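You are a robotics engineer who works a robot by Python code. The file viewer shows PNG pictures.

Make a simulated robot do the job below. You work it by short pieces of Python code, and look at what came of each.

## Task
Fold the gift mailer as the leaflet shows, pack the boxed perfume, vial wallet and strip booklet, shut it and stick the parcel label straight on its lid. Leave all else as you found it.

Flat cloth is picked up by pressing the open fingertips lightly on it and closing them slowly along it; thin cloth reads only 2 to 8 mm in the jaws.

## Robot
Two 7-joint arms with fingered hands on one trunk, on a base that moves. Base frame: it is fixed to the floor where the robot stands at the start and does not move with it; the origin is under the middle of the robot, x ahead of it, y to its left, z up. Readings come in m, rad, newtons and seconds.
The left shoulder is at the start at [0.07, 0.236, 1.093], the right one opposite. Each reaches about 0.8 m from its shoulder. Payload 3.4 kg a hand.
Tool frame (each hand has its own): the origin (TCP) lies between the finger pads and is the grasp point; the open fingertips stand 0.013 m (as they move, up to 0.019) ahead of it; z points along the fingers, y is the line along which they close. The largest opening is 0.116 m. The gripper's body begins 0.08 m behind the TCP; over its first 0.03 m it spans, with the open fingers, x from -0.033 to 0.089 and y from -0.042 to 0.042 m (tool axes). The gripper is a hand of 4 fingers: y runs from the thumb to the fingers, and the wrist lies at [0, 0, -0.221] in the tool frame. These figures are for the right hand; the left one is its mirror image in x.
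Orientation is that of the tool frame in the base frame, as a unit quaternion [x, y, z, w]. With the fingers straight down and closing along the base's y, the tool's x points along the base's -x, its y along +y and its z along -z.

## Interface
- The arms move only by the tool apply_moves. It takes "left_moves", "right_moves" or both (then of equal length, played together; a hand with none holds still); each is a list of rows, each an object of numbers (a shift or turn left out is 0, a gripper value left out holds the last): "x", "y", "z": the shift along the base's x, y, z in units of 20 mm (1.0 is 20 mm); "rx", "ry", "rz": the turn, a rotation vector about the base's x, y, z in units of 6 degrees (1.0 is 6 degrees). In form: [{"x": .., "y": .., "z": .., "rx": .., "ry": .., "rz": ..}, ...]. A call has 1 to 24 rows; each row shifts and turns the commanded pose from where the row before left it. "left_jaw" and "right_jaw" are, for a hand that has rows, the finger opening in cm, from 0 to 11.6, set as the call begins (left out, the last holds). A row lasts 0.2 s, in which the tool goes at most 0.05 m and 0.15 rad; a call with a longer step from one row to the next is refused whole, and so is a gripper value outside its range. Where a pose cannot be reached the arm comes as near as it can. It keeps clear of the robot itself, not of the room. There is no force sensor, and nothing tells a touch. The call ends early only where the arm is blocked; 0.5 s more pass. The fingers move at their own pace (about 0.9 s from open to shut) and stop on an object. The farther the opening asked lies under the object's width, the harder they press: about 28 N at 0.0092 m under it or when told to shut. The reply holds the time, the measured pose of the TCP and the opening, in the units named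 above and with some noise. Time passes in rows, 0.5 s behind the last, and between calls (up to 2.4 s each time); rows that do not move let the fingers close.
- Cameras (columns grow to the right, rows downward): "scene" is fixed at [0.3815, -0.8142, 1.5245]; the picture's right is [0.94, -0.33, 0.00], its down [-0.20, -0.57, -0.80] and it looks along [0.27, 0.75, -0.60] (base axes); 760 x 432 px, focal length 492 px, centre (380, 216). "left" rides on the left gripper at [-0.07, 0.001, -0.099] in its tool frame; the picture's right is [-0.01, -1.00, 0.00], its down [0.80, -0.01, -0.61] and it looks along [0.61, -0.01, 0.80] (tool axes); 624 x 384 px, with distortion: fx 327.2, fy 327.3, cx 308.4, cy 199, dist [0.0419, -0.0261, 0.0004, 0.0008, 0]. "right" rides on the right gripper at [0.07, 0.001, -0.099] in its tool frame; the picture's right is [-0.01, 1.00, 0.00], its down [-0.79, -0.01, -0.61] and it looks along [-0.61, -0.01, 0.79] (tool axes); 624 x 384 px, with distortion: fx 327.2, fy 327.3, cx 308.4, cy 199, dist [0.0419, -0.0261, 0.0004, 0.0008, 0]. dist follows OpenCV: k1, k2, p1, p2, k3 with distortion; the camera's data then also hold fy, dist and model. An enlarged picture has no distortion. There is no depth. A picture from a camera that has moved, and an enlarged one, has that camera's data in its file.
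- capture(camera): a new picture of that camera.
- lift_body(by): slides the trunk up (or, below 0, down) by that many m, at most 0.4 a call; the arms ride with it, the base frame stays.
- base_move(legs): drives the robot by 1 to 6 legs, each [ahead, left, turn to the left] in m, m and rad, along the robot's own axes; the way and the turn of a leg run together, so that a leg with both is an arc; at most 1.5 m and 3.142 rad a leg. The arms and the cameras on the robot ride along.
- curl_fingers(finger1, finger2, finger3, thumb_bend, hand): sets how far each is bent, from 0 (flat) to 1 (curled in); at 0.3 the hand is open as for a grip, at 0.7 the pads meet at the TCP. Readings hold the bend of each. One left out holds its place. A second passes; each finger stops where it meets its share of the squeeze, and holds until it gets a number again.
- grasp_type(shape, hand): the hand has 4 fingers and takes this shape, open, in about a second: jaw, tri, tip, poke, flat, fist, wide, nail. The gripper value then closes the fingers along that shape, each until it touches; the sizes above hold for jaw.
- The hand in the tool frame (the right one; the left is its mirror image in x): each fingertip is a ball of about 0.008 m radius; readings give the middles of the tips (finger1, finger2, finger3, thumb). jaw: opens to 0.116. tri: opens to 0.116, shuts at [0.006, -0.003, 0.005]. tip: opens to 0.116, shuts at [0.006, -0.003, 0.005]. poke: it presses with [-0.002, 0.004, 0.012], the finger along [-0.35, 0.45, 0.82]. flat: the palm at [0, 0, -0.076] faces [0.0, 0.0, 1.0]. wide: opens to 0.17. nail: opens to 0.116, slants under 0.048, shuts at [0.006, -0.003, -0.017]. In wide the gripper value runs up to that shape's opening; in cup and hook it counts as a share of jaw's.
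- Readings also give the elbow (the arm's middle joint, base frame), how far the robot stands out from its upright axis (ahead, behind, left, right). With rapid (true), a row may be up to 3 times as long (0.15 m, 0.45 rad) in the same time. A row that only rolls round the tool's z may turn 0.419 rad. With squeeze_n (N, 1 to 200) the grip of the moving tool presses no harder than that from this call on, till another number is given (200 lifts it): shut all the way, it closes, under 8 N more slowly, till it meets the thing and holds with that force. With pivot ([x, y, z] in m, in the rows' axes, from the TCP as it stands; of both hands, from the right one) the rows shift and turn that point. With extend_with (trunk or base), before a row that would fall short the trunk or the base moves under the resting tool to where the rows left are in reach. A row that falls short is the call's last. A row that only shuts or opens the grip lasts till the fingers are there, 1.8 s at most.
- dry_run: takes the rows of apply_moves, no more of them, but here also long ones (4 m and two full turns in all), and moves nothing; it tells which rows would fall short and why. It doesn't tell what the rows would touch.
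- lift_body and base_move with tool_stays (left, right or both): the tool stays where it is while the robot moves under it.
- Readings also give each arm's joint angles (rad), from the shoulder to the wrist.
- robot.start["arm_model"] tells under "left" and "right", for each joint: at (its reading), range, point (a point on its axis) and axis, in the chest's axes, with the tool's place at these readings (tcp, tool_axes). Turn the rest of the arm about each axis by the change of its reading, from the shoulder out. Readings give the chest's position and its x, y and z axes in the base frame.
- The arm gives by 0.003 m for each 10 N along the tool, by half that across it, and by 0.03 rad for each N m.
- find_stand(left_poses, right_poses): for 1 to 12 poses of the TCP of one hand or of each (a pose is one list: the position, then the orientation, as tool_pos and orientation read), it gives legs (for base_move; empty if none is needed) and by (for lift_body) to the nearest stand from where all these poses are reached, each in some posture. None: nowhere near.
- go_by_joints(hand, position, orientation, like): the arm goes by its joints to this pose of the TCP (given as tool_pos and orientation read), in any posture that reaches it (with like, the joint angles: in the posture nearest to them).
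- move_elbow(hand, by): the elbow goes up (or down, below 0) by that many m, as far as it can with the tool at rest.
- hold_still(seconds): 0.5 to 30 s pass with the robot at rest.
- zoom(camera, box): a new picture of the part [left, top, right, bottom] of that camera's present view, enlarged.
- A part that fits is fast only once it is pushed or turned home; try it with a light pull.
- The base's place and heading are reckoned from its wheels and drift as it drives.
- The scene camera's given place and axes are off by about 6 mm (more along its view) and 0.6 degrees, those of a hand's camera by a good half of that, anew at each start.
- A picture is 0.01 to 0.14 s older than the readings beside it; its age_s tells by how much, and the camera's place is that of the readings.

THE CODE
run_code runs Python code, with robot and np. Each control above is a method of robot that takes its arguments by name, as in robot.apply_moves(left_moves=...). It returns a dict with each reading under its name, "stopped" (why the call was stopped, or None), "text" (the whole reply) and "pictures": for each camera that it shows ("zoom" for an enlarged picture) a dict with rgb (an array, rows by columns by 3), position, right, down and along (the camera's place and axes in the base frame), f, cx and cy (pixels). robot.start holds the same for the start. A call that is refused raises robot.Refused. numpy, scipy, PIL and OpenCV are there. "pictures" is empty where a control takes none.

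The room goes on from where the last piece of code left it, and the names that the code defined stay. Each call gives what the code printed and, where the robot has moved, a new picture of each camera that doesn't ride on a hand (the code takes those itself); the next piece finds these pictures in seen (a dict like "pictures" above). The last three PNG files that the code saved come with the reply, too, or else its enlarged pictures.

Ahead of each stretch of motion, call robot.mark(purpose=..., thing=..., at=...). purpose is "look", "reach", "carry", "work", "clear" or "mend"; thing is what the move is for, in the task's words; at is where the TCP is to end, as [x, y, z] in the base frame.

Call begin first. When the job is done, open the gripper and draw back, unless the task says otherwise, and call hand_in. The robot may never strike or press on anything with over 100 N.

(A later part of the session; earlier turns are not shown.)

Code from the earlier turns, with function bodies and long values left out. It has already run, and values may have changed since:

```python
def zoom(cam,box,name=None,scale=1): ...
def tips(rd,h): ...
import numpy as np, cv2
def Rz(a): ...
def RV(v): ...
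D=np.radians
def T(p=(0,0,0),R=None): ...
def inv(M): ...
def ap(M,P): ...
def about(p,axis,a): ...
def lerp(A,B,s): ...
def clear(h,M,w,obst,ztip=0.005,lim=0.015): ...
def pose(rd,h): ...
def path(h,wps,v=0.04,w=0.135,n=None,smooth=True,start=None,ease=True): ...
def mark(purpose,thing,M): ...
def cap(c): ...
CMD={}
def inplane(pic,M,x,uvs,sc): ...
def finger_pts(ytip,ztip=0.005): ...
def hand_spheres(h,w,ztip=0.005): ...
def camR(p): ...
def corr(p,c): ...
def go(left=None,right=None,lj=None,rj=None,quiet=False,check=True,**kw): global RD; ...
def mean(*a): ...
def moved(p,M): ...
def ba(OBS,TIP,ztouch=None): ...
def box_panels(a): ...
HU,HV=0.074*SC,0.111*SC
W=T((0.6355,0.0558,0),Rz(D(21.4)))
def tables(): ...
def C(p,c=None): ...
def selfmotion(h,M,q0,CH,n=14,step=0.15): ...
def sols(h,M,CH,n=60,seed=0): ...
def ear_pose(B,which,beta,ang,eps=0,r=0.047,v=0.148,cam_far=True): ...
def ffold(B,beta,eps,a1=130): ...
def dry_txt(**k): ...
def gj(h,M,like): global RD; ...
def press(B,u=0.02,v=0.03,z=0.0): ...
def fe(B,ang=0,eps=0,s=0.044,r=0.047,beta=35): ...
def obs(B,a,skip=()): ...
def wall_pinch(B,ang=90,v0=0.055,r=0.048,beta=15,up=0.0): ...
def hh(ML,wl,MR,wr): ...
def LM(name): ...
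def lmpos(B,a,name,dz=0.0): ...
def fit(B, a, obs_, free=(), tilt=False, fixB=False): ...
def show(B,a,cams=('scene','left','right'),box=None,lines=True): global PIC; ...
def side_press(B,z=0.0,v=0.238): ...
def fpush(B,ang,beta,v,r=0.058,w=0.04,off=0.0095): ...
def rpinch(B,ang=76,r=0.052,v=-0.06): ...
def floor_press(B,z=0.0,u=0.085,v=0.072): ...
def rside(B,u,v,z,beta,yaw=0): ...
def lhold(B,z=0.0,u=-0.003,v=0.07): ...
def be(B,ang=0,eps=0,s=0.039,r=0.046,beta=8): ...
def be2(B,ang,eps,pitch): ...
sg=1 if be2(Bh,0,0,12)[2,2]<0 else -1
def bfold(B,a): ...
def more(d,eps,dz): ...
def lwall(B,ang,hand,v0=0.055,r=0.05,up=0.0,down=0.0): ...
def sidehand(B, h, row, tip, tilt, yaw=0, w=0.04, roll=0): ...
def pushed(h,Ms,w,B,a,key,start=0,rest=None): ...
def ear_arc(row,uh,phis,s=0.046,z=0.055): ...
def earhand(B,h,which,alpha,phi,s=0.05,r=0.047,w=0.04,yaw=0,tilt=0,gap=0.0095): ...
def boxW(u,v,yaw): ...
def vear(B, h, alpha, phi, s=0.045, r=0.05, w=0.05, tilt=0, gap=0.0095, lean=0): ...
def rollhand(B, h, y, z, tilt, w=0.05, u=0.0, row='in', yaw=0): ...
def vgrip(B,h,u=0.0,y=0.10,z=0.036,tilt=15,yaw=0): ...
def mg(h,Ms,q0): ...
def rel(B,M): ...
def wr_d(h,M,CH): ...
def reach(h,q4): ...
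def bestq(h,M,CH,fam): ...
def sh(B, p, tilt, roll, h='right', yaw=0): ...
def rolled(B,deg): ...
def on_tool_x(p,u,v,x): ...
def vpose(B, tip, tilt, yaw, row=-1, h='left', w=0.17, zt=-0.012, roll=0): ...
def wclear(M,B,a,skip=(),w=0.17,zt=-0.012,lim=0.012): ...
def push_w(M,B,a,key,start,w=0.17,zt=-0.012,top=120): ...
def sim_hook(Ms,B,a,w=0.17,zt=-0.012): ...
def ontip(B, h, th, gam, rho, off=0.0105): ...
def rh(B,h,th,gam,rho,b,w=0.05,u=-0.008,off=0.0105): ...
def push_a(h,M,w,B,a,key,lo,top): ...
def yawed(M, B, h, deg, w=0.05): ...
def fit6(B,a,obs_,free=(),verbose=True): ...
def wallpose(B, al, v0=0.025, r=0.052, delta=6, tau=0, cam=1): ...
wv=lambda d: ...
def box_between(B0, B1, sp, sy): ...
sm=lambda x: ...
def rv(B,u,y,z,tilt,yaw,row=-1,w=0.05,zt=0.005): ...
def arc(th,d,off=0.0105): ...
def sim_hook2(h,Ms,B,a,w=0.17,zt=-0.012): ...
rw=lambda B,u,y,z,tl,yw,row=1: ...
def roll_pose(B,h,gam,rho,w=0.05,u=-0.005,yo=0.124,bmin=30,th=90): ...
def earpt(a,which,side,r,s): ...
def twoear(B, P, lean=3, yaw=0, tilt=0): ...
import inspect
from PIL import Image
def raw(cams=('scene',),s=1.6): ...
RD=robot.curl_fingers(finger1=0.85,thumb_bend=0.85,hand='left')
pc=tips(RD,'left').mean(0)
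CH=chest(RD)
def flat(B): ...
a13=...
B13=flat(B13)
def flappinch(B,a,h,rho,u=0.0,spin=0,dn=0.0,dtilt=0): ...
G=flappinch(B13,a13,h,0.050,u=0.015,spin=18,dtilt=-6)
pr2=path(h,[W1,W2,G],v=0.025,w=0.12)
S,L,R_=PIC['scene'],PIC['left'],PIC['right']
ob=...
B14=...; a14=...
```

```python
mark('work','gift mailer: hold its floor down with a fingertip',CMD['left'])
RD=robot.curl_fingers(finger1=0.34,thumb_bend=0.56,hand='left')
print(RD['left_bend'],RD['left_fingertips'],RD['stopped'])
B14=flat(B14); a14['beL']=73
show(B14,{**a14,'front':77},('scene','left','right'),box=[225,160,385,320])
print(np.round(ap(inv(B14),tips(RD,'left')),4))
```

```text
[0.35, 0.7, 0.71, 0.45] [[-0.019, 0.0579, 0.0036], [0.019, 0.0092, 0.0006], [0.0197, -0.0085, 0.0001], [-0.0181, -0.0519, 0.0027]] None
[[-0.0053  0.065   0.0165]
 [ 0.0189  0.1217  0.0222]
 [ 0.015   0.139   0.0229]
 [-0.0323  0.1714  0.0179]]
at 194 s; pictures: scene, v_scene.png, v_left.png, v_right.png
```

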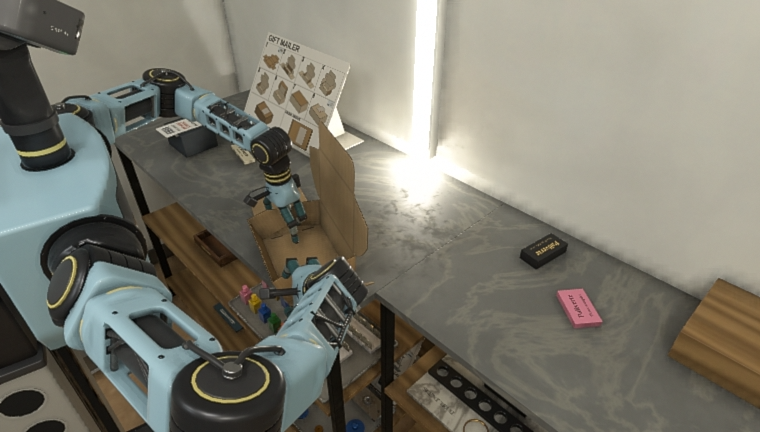

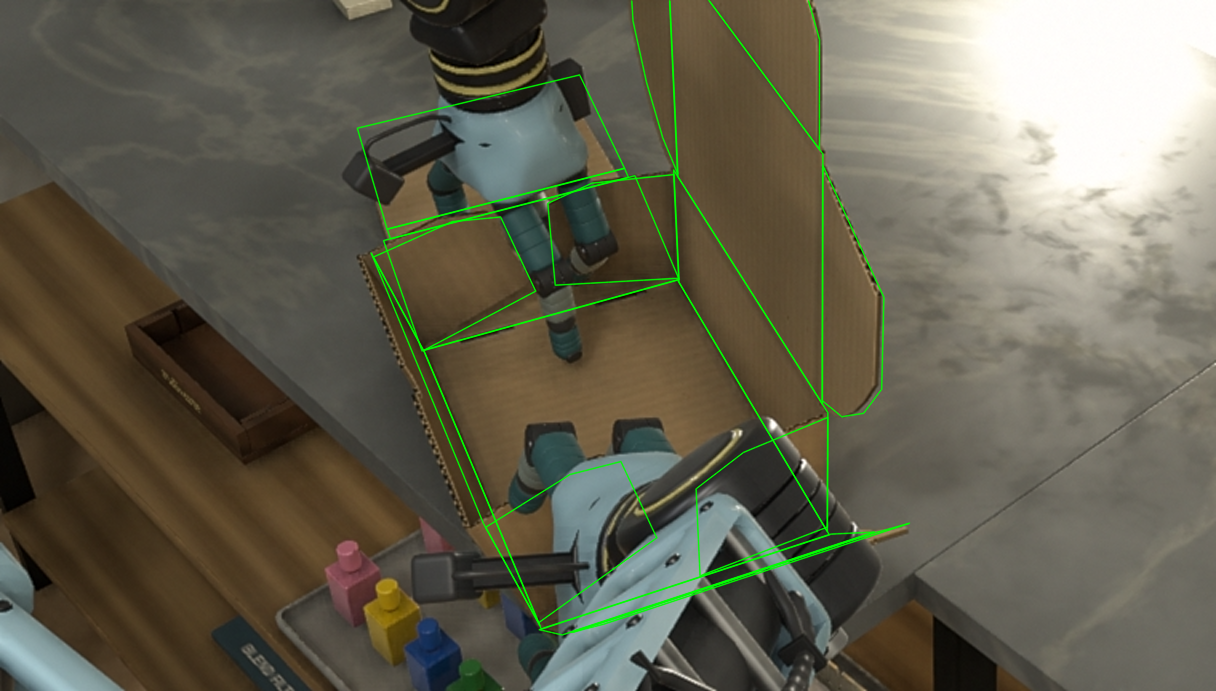

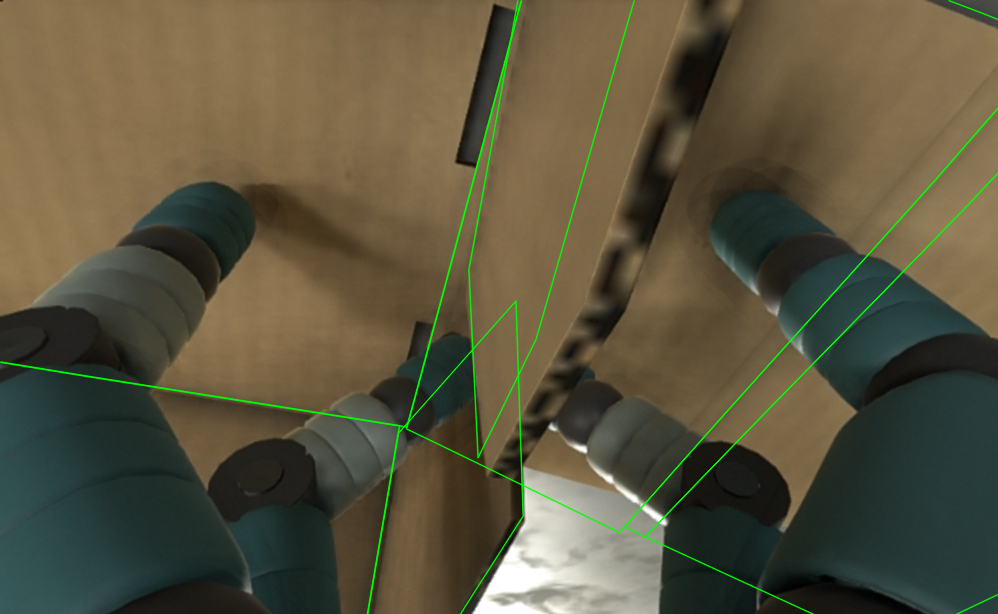

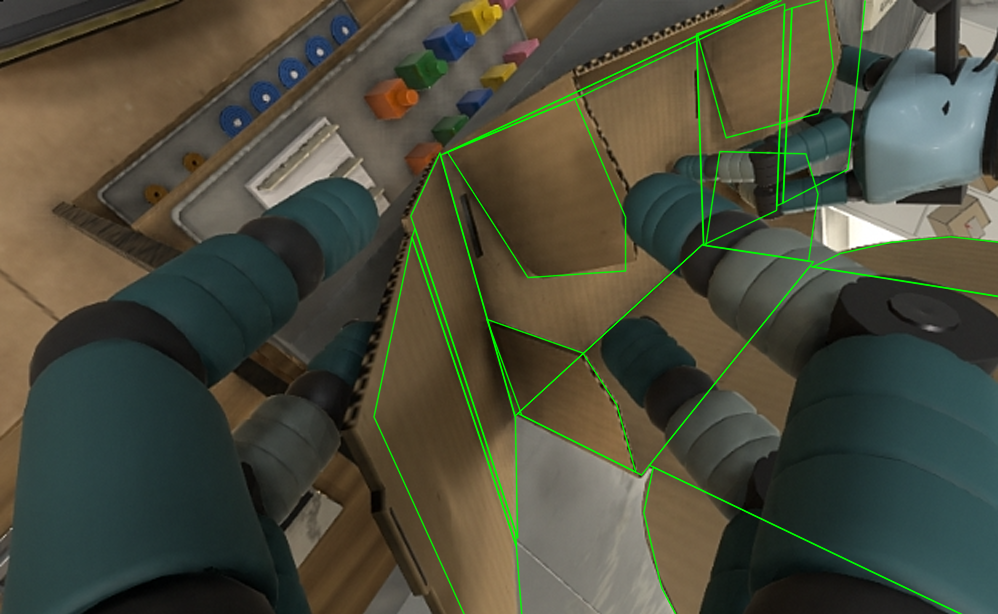

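```python
a14.update(front=71,outR=41,outL=12)
tp=tips(RD,'left'); P=(tp[1]+tp[2])/2; Mm=pose(RD,'left')
Pt=ap(B14,[0.015,0.104,0.0211])
def Lpose(t,s,dz):
    R=Rz(D(-5.4*t))@RV(CMD0[:3,0]*D(sg*5*s))
    Pn=P+(Pt-P)*np.array([t,t,s])+[0,0,dz]
    M=np.eye(4); M[:3,:3]=R@CMD0[:3,:3]; M[:3,3]=Pn-M[:3,:3]@ploc
    return M
CMD0=CMD['left'].copy(); ploc=ap(inv(Mm),P); f1loc=ap(inv(Mm),tp[0]); thloc=ap(inv(Mm),tp[3])
for sg in (1,-1):
    M=Lpose(1,1,0); print(sg,np.round(ap(inv(B14)@M,[f1loc,ploc,thloc]),4))
sg=1 if ap(Lpose(1,1,0),f1loc)[2]>0 and False else None
best=[]
for s_ in (1,-1):
    sg=s_; best.append((ap(Lpose(1,1,0),f1loc)[2],s_))
sg=min(best)[1]
pl=[Lpose(*x) for x in [(0.12,0,0),(0.4,0.05,0),(0.7,0.15,0),(0.92,0.35,0),(1,0.7,0),(1,1,-0.001),(1,1,-0.0035)]]
h='right'; Mc=CMD[h]; th=D(44)
up=B14[:3,:3]@np.array([0,-np.cos(th),np.sin(th)]); out=B14[:3,:3]@np.array([0,-np.sin(th),-np.cos(th)]); eu=B14[:3,0]
Mr0=rh(B14,h,36,3.6,0.066,30,u=-0.004)
W1=T(up*0.03+out*0.012)@Mc
W2=lerp(T(up*0.07+out*0.04+eu*0.025)@Mc,T(Mc[:3,3]+up*0.07+out*0.04+eu*0.025,Mr0[:3,:3]),0.5)
W3=T(up*0.022)@Mr0
pr=path(h,[W1,W2,W3,Mr0],v=0.028,w=0.12); print(len(pr))
for M in pr:
    print(np.round(ap(inv(B14),M[:3,3]),3),clear(h,M,0.05,{**obs(B14,a14),**tables()}),round(wr_d(h,M,CH),3))
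```

```text
1 [[-0.0128  0.0415  0.0102]
 [ 0.015   0.104   0.0211]
 [-0.0306  0.1494  0.0207]]
-1 [[-0.0134  0.0409  0.0202]
 [ 0.015   0.104   0.0211]
 [-0.0299  0.1491  0.0116]]
8
[-0.069 -0.203  0.11 ] [('inR', 'f-1-1_2', 6)] 0.294
[-0.068 -0.226  0.117] [] 0.299
[-0.059 -0.249  0.121] [] 0.31
[-0.044 -0.267  0.124] [] 0.329
[-0.024 -0.273  0.111] [] 0.352
[-0.01  -0.276  0.091] [('inR', 'f-1+1_2', 15)] 0.373
[-0.004 -0.274  0.069] [] 0.386
[-0.004 -0.262  0.06 ] [('inR', 'f+1+1_2', 12)] 0.385
at 194 s; pictures: none, as the robot has not moved
```

```python
pl=pl+[pl[-1]]*(len(pr)-len(pl))
mark('reach','gift mailer: right side flap, with the floor held down',pr[-1])
go(left=pl,right=pr)
a15=dict(a14); a15.update(back=89,beL=98)
show(B14,a15,('scene','left','right'),box=[225,160,385,320])
print(RD['left_bend'],RD['left_fingertips'])
print(np.round(ap(inv(B14),tips(RD,'left')),4))
```

```text
left pos [0.4883 0.1232 0.779 ] err mm [3.  0.2 1.9] deg [-0.4 -0.1 -0.1] w 0.1131 q [ 1.46  0.7  -1.74  1.9   1.32 -1.43 -0.28]
right pos [ 0.5185 -0.2377  0.8208] err mm [-0.9  0.6  0.6] deg [0.1 0.1 0.2] w 0.0498 q [-0.17  1.22 -0.13  1.9   2.2  -1.09 -1.47]
t 196.0 stopped None chest z 1.0936
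[0.35, 0.71, 0.71, 0.37] [[-0.0186, 0.0599, 0.0032], [0.0193, 0.0084, 0.0004], [0.0197, -0.0085, 0.0001], [-0.0183, -0.0684, -0.0006]]
[[-0.0092  0.0395  0.0093]
 [ 0.0193  0.096   0.0188]
 [ 0.0168  0.1127  0.0204]
 [-0.0307  0.1652  0.0233]]
at 196 s; pictures: scene, v_scene.png, v_left.png, v_right.png
```

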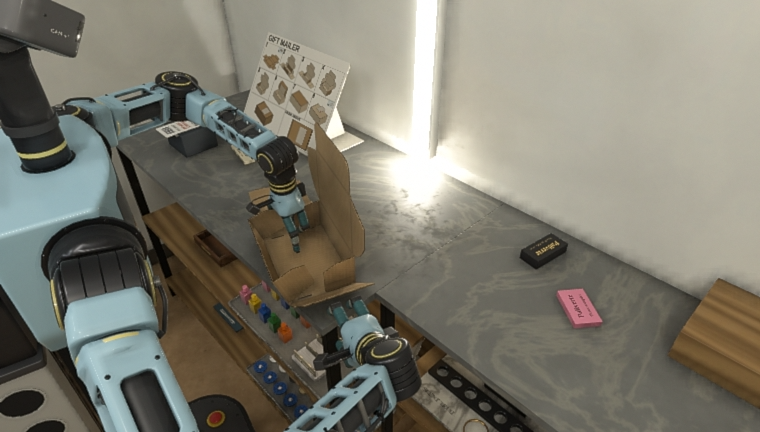

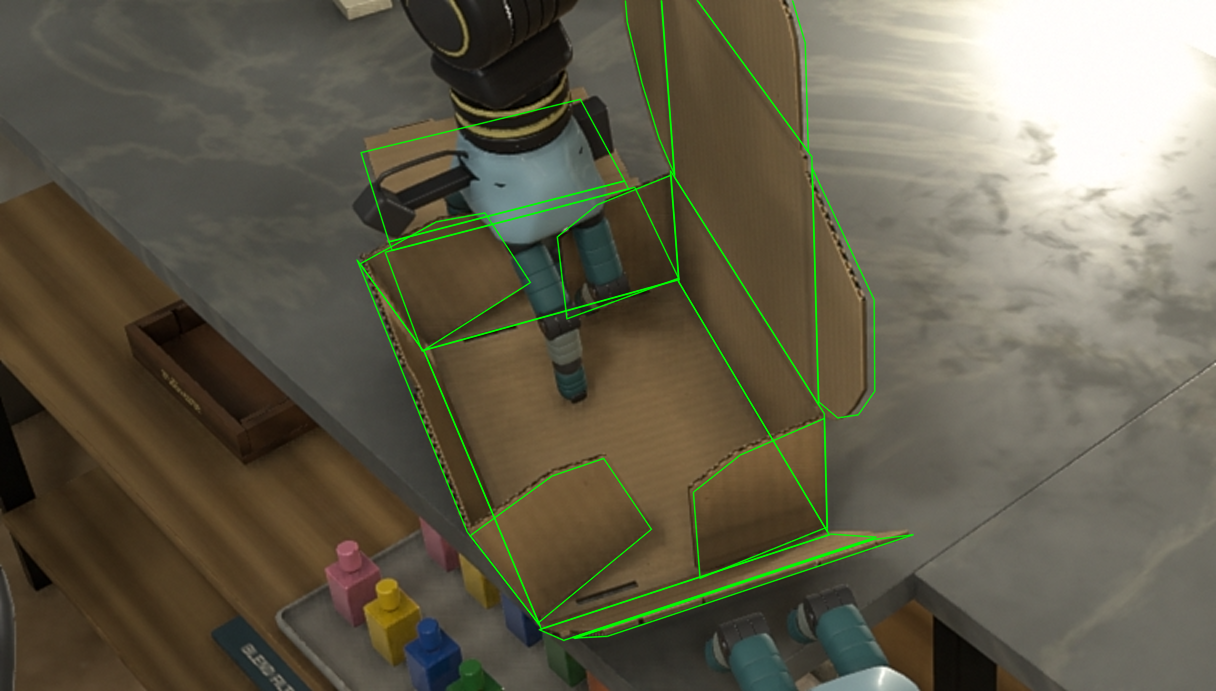

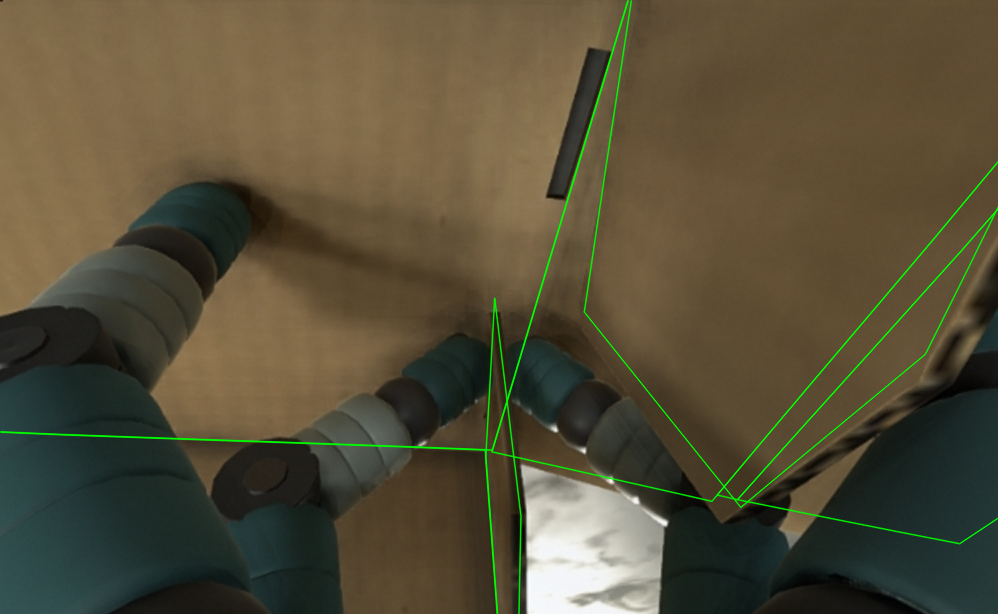

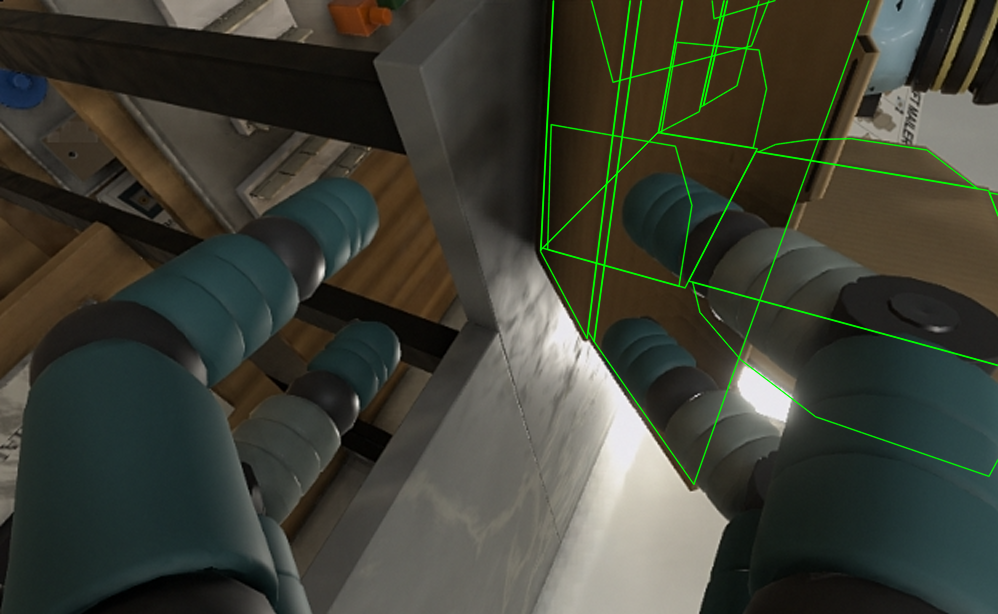

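```python
Pn=ap(CMD['left'],ploc)
ML=about(Pn,CMD['left'][:3,0],D(2.0*sg))@CMD['left']
print(np.round(ap(inv(B14)@ML,[f1loc,ploc]),4))
h='right'
wps=[rh(B14,h,th,3.6,rho,30,u=-0.004) for th,rho in ((41,0.068),(50,0.069),(60,0.069),(70,0.068),(80,0.067),(88,0.066))]
pr=path(h,wps,v=0.02,w=0.1); print(len(pr))
pl=[lerp(CMD['left'],ML,0.6)]+[ML]*(len(pr)-1)
mark('work','gift mailer: raise the right side wall',pr[-1])
go(left=pl,right=pr)
a16=dict(a15); a16.update(outR=88,inR=3.6,beR=90)
show(B14,a16,('scene','left','right'),box=[225,160,385,320])
print(RD['left_bend'],RD['left_fingertips'])
```

```text
[[-0.0127  0.0419  0.0047]
 [ 0.015   0.104   0.0176]]
8
left pos [0.4879 0.1235 0.7795] err mm [2.6 0.5 2.4] deg [-0.7 -0.   0. ] w 0.1182 q [ 1.47  0.68 -1.74  1.89  1.32 -1.46 -0.27]
right pos [ 0.5103 -0.1233  0.889 ] err mm [1.6 0.5 1.6] deg [0.1 0.  0.1] w 0.0499 q [ 0.29  1.06 -0.43  2.12  1.89 -1.   -0.94]
t 198.8 stopped None chest z 1.0935
[0.34, 0.71, 0.71, 0.36] [[-0.0196, 0.0599, 0.0011], [0.0193, 0.0084, 0.0004], [0.0197, -0.0085, 0.0001], [-0.0185, -0.0728, -0.003]]
at 199 s; pictures: scene, v_scene.png, v_left.png, v_right.png
```

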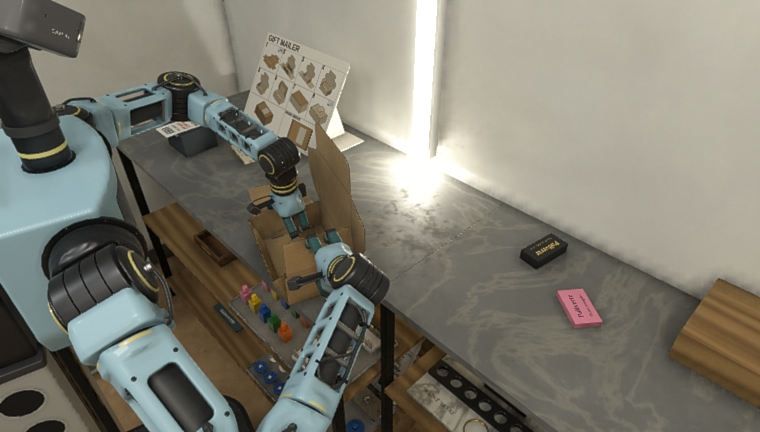

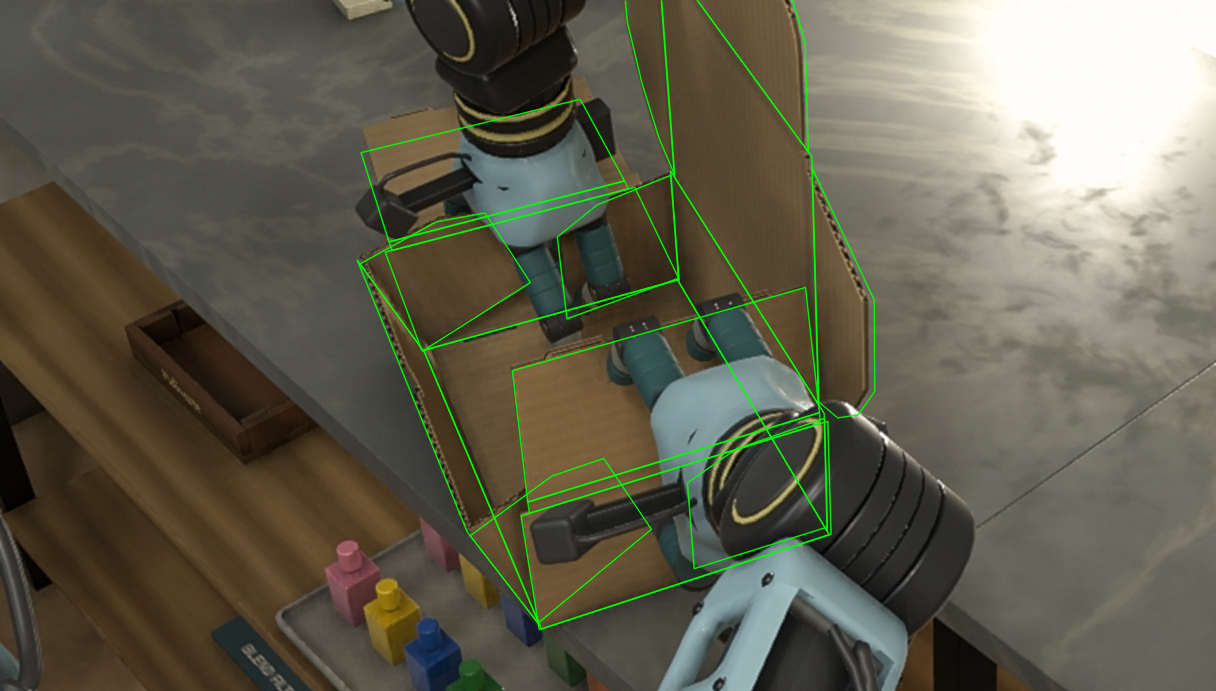

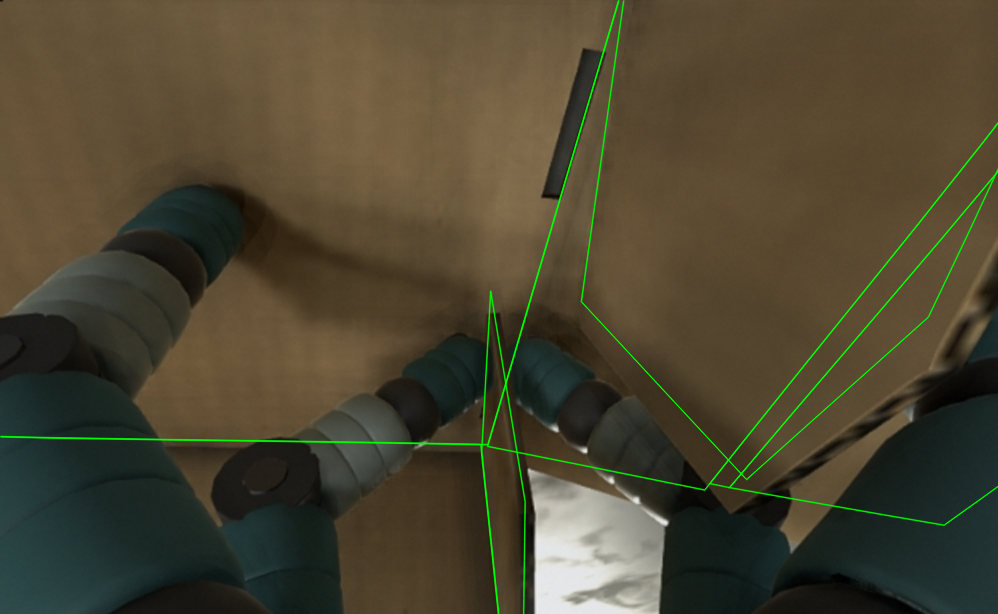

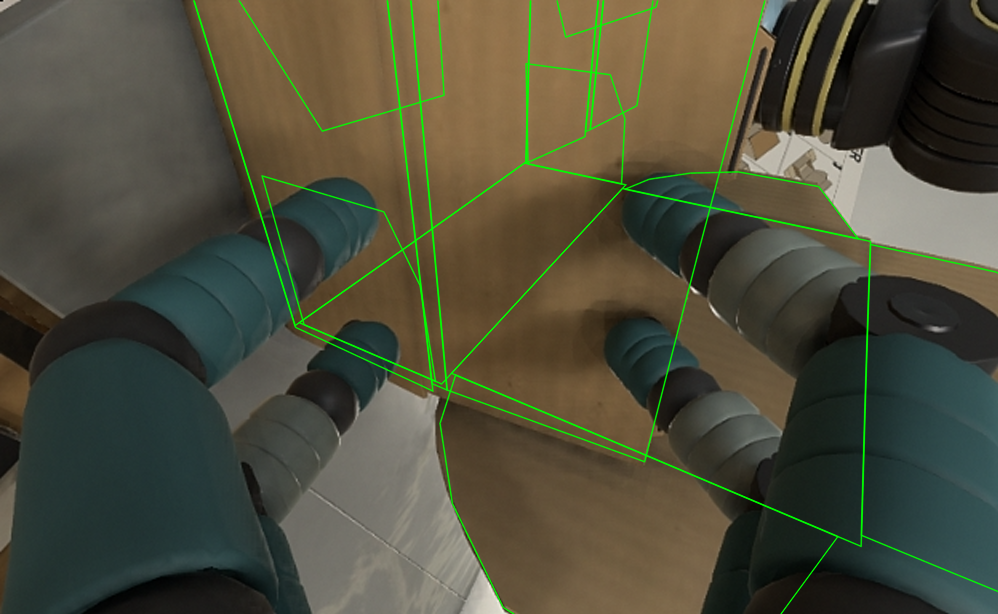

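```python
h='right'
def rollwp(B,h,gs,rhos,bs,u=-0.004,w=0.05):
    out=[]
    for g,r,b in zip(gs,rhos,bs):
        y,z=ontip(B,h,90.5,g,r); bmin=np.degrees(np.arcsin(np.clip((0.127-y)/(w+0.016),0,1)))
        out.append(rollhand(B,h,y,z,max(b,bmin),w=w,u=u))
    return out
gs=[8,18,28,38,48,58,68,78,88,98,110]
rhos=[.066,.065,.063,.061,.059,.057,.055,.053,.051,.050,.050]
bs=[31,35,40,46,53,60,68,75,81,86,90]
wp=rollwp(B14,h,gs,rhos,bs)
for g,M in zip(gs,wp):
    aa={**a16,'outR':90,'inR':g}
    Mb=inv(B14)@M
    print(g,np.round(Mb[:3,3],3),round(np.degrees(np.arcsin(-Mb[2,2]))),clear(h,M,0.05,{**obs(B14,aa),**tables()}),round(wr_d(h,M,CH),3))
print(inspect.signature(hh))
q0=np.array(RD['right_joint angles']); print(mg(h,wp,q0))
```

```text
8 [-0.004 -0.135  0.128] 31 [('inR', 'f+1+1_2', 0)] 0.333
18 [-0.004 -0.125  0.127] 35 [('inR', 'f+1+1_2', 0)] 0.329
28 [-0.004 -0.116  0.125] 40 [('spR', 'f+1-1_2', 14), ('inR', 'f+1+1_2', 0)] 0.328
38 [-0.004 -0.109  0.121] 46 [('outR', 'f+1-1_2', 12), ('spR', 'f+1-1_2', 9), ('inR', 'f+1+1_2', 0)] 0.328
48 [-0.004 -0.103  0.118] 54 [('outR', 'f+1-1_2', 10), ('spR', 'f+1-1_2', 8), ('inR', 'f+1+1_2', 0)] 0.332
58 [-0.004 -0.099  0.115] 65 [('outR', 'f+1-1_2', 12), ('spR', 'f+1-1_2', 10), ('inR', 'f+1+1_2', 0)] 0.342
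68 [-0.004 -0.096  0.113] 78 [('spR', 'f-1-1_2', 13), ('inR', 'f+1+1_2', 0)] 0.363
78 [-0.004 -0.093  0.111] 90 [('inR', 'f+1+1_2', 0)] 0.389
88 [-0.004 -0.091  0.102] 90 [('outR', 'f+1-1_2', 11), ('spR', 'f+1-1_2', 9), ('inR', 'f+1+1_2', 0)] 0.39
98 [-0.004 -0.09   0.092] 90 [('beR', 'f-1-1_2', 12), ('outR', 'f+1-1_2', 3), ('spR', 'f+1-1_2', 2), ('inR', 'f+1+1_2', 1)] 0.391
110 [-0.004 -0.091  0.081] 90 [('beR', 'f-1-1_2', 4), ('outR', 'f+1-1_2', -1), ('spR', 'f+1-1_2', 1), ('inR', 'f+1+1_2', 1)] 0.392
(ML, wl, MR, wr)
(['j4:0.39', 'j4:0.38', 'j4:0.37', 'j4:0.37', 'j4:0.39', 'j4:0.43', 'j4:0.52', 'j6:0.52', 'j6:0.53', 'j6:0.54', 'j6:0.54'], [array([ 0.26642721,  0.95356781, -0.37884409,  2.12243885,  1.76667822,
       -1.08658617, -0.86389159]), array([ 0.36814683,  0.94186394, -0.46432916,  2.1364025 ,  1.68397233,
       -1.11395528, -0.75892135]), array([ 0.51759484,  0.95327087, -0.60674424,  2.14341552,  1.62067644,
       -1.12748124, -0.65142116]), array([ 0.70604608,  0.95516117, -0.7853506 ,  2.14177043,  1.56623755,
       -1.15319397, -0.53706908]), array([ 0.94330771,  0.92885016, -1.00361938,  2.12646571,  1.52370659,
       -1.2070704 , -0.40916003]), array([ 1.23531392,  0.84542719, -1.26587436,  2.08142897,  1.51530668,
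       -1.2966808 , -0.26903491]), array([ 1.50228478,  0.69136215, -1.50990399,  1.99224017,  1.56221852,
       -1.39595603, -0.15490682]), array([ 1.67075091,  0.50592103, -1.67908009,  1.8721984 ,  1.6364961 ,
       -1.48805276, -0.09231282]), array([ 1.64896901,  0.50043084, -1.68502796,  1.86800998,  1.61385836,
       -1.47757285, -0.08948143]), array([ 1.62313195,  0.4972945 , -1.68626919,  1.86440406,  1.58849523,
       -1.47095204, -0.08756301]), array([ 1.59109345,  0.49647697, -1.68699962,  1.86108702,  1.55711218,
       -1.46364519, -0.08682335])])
at 199 s; pictures: none, as the robot has not moved
```

```python
pr=path(h,wp[:5],v=0.012,w=0.08); print(len(pr))
mark('work','gift mailer: roll the right inner panel over the ears',pr[-1])
go(right=pr)
a17=dict(a16); a17.update(outR=90,inR=48)
show(B14,a17,('scene','left','right'),box=[225,160,385,320])
print(RD['left_bend'],RD['left_fingertips'],RD['right_fingertips'])
```

```text
7
right pos [ 0.5067 -0.0802  0.878 ] err mm [ 2.1  0.3 -0.2] deg [ 0.2 -0.1 -0.2] w 0.0499 q [ 0.75  0.82 -0.77  2.13  1.43 -1.35 -0.42]
t 200.7 stopped None chest z 1.0935
[0.34, 0.71, 0.71, 0.36] [[-0.0187, 0.0606, 0.0025], [0.0193, 0.0084, 0.0004], [0.0197, -0.0085, 0.0001], [-0.0185, -0.0728, -0.003]] [[0.0189, 0.0332, 0.0033], [-0.0194, 0.0329, 0.0053], [-0.0187, -0.0341, 0.0052], [0.0178, -0.0333, 0.004]]
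at 201 s; pictures: scene, v_scene.png, v_left.png, v_right.png
```

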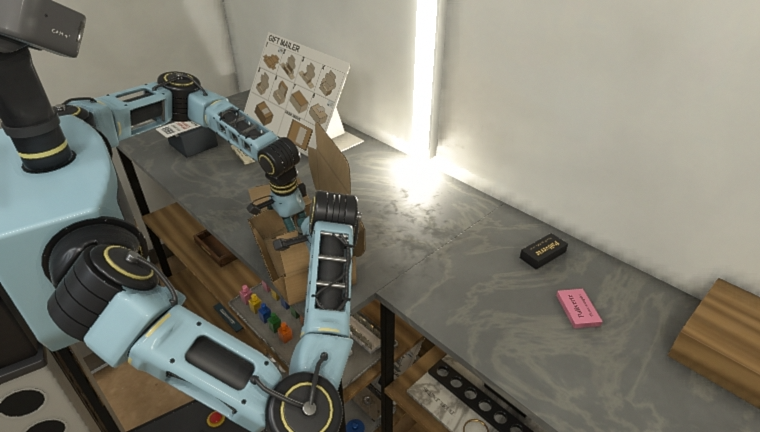

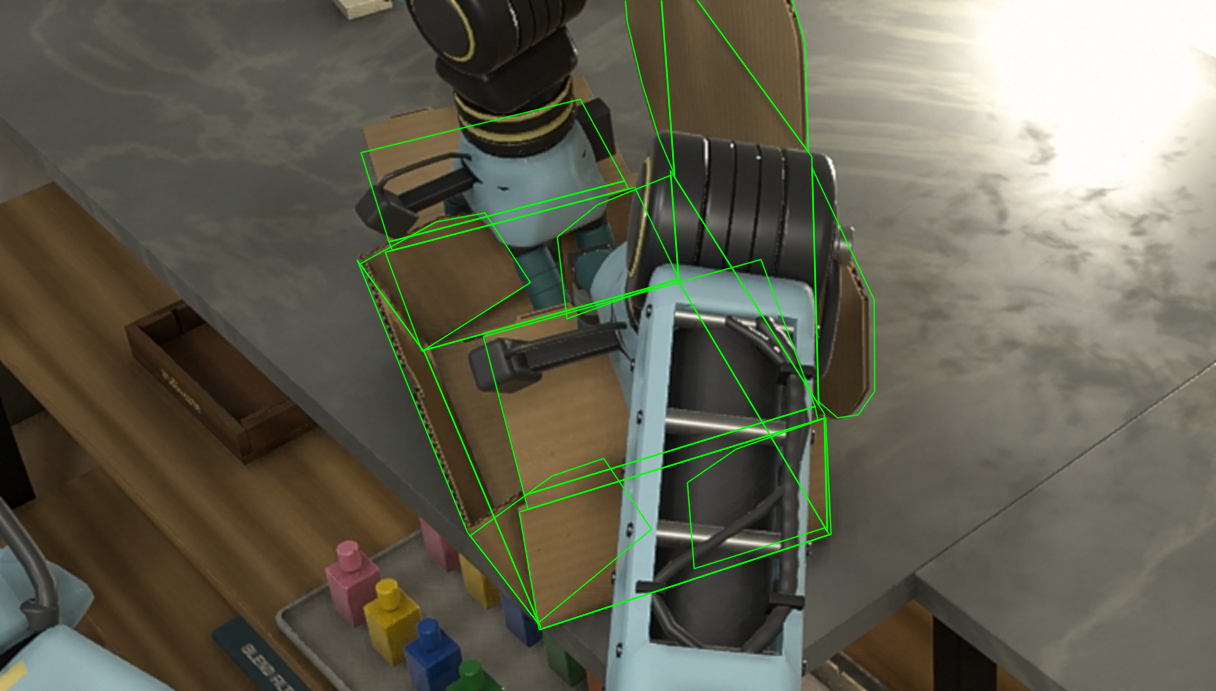

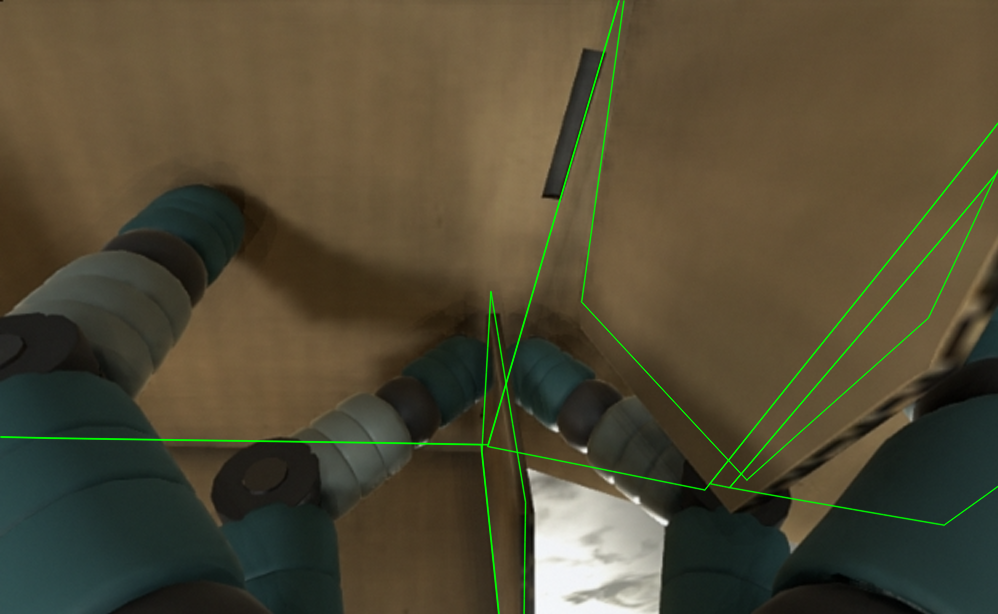

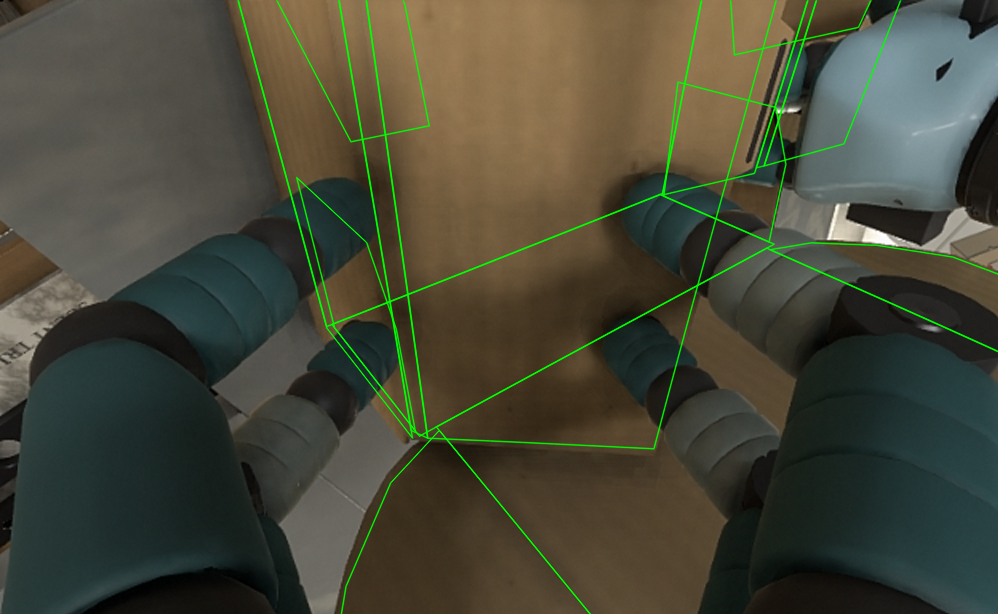

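```python
pr=path(h,wp[5:],v=0.014,w=0.11); print(len(pr), min(hh(CMD['left'],0.1,M,0.05) for M in pr))
mark('work','gift mailer: roll the right inner panel over the ears',pr[-1])
go(right=pr)
a18=dict(a17); a18.update(outR=90,inR=110,front=78)
show(B14,a18,('scene','left','right'),box=[225,160,385,320])
print(RD['left_bend'],RD['left_fingertips'],RD['right_fingertips'])
```

```text
9 (68, 'body', 'f+1+1_0')
right pos [ 0.5037 -0.0652  0.8557] err mm [ 0.3  2.6 14.2] deg [ 2.2 -0.2 -0.2] w 0.049 q [ 1.27  0.49 -1.3   1.88  1.35 -1.73 -0.12]
t 203.1 stopped None chest z 1.0941
[0.34, 0.71, 0.71, 0.36] [[-0.0187, 0.0606, 0.0025], [0.0193, 0.0084, 0.0004], [0.0197, -0.0085, 0.0001], [-0.0185, -0.0728, -0.003]] [[0.0192, 0.03, 0.0027], [-0.0186, 0.0297, 0.0039], [-0.0187, -0.0341, 0.0052], [0.0178, -0.0333, 0.004]]
at 204 s; pictures: scene, v_scene.png, v_left.png, v_right.png
```

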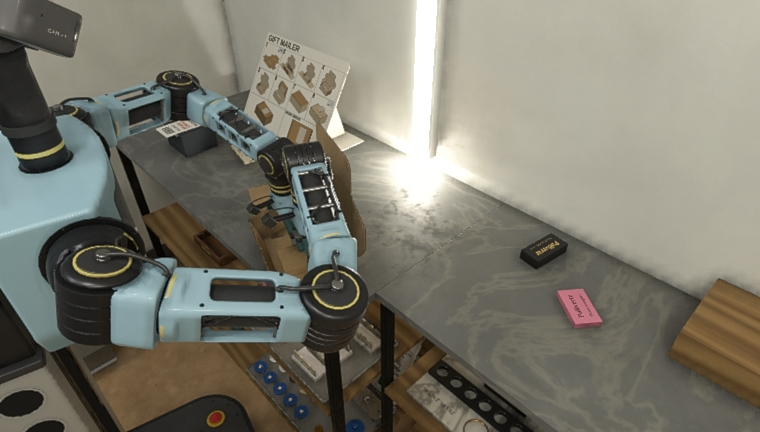

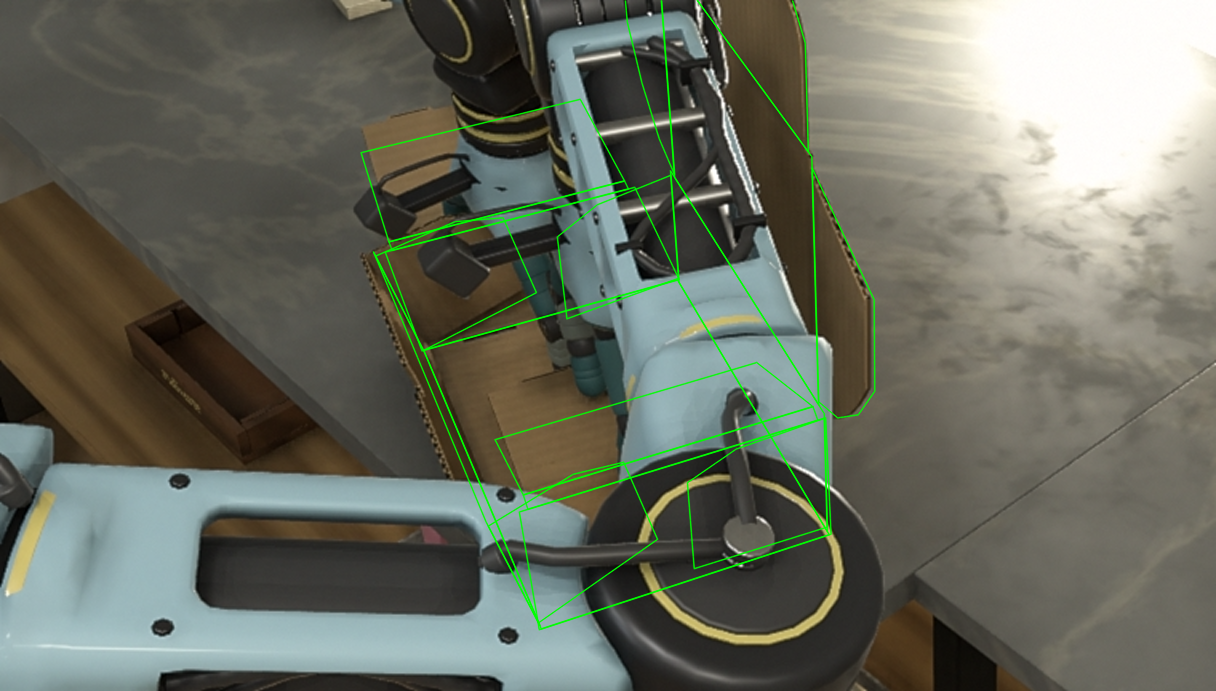

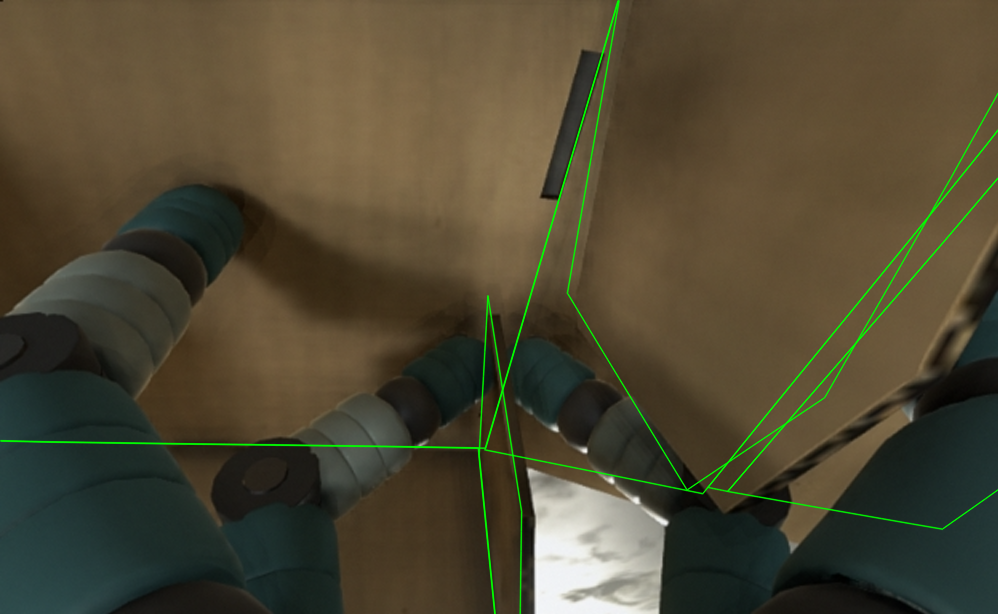

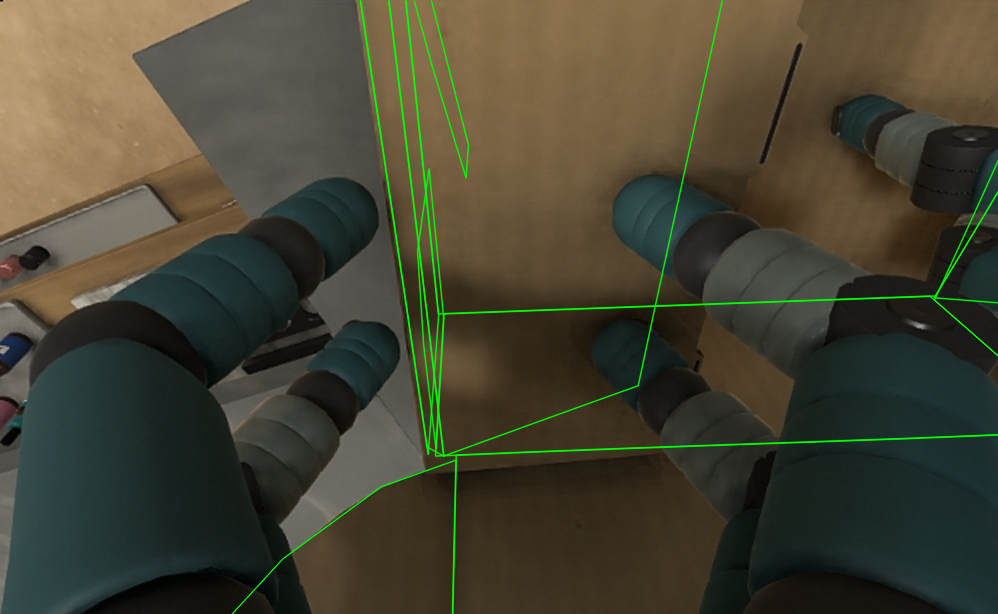

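```python
def save(p,name,s=1.6):
    im=Image.fromarray(p['rgb']); im.resize((int(im.width*s),int(im.height*s)),Image.LANCZOS).save(name)
zA_=zoom('right',[200,220,460,380]); save(zA_,'z1.png')
zB_=zoom('right',[160,0,420,160]); save(zB_,'z2.png')
zC_=zoom('scene',[255,225,335,275]); save(zC_,'z3.png')
print(np.round(ap(inv(B14),tips(RD,'right')),4))
```

```text
[[-0.0225 -0.0578  0.0935]
 [ 0.0153 -0.0582  0.0926]
 [ 0.0152 -0.1219  0.0889]
 [-0.0213 -0.121   0.0898]]
at 204 s; pictures: z1.png, z2.png, z3.png
```

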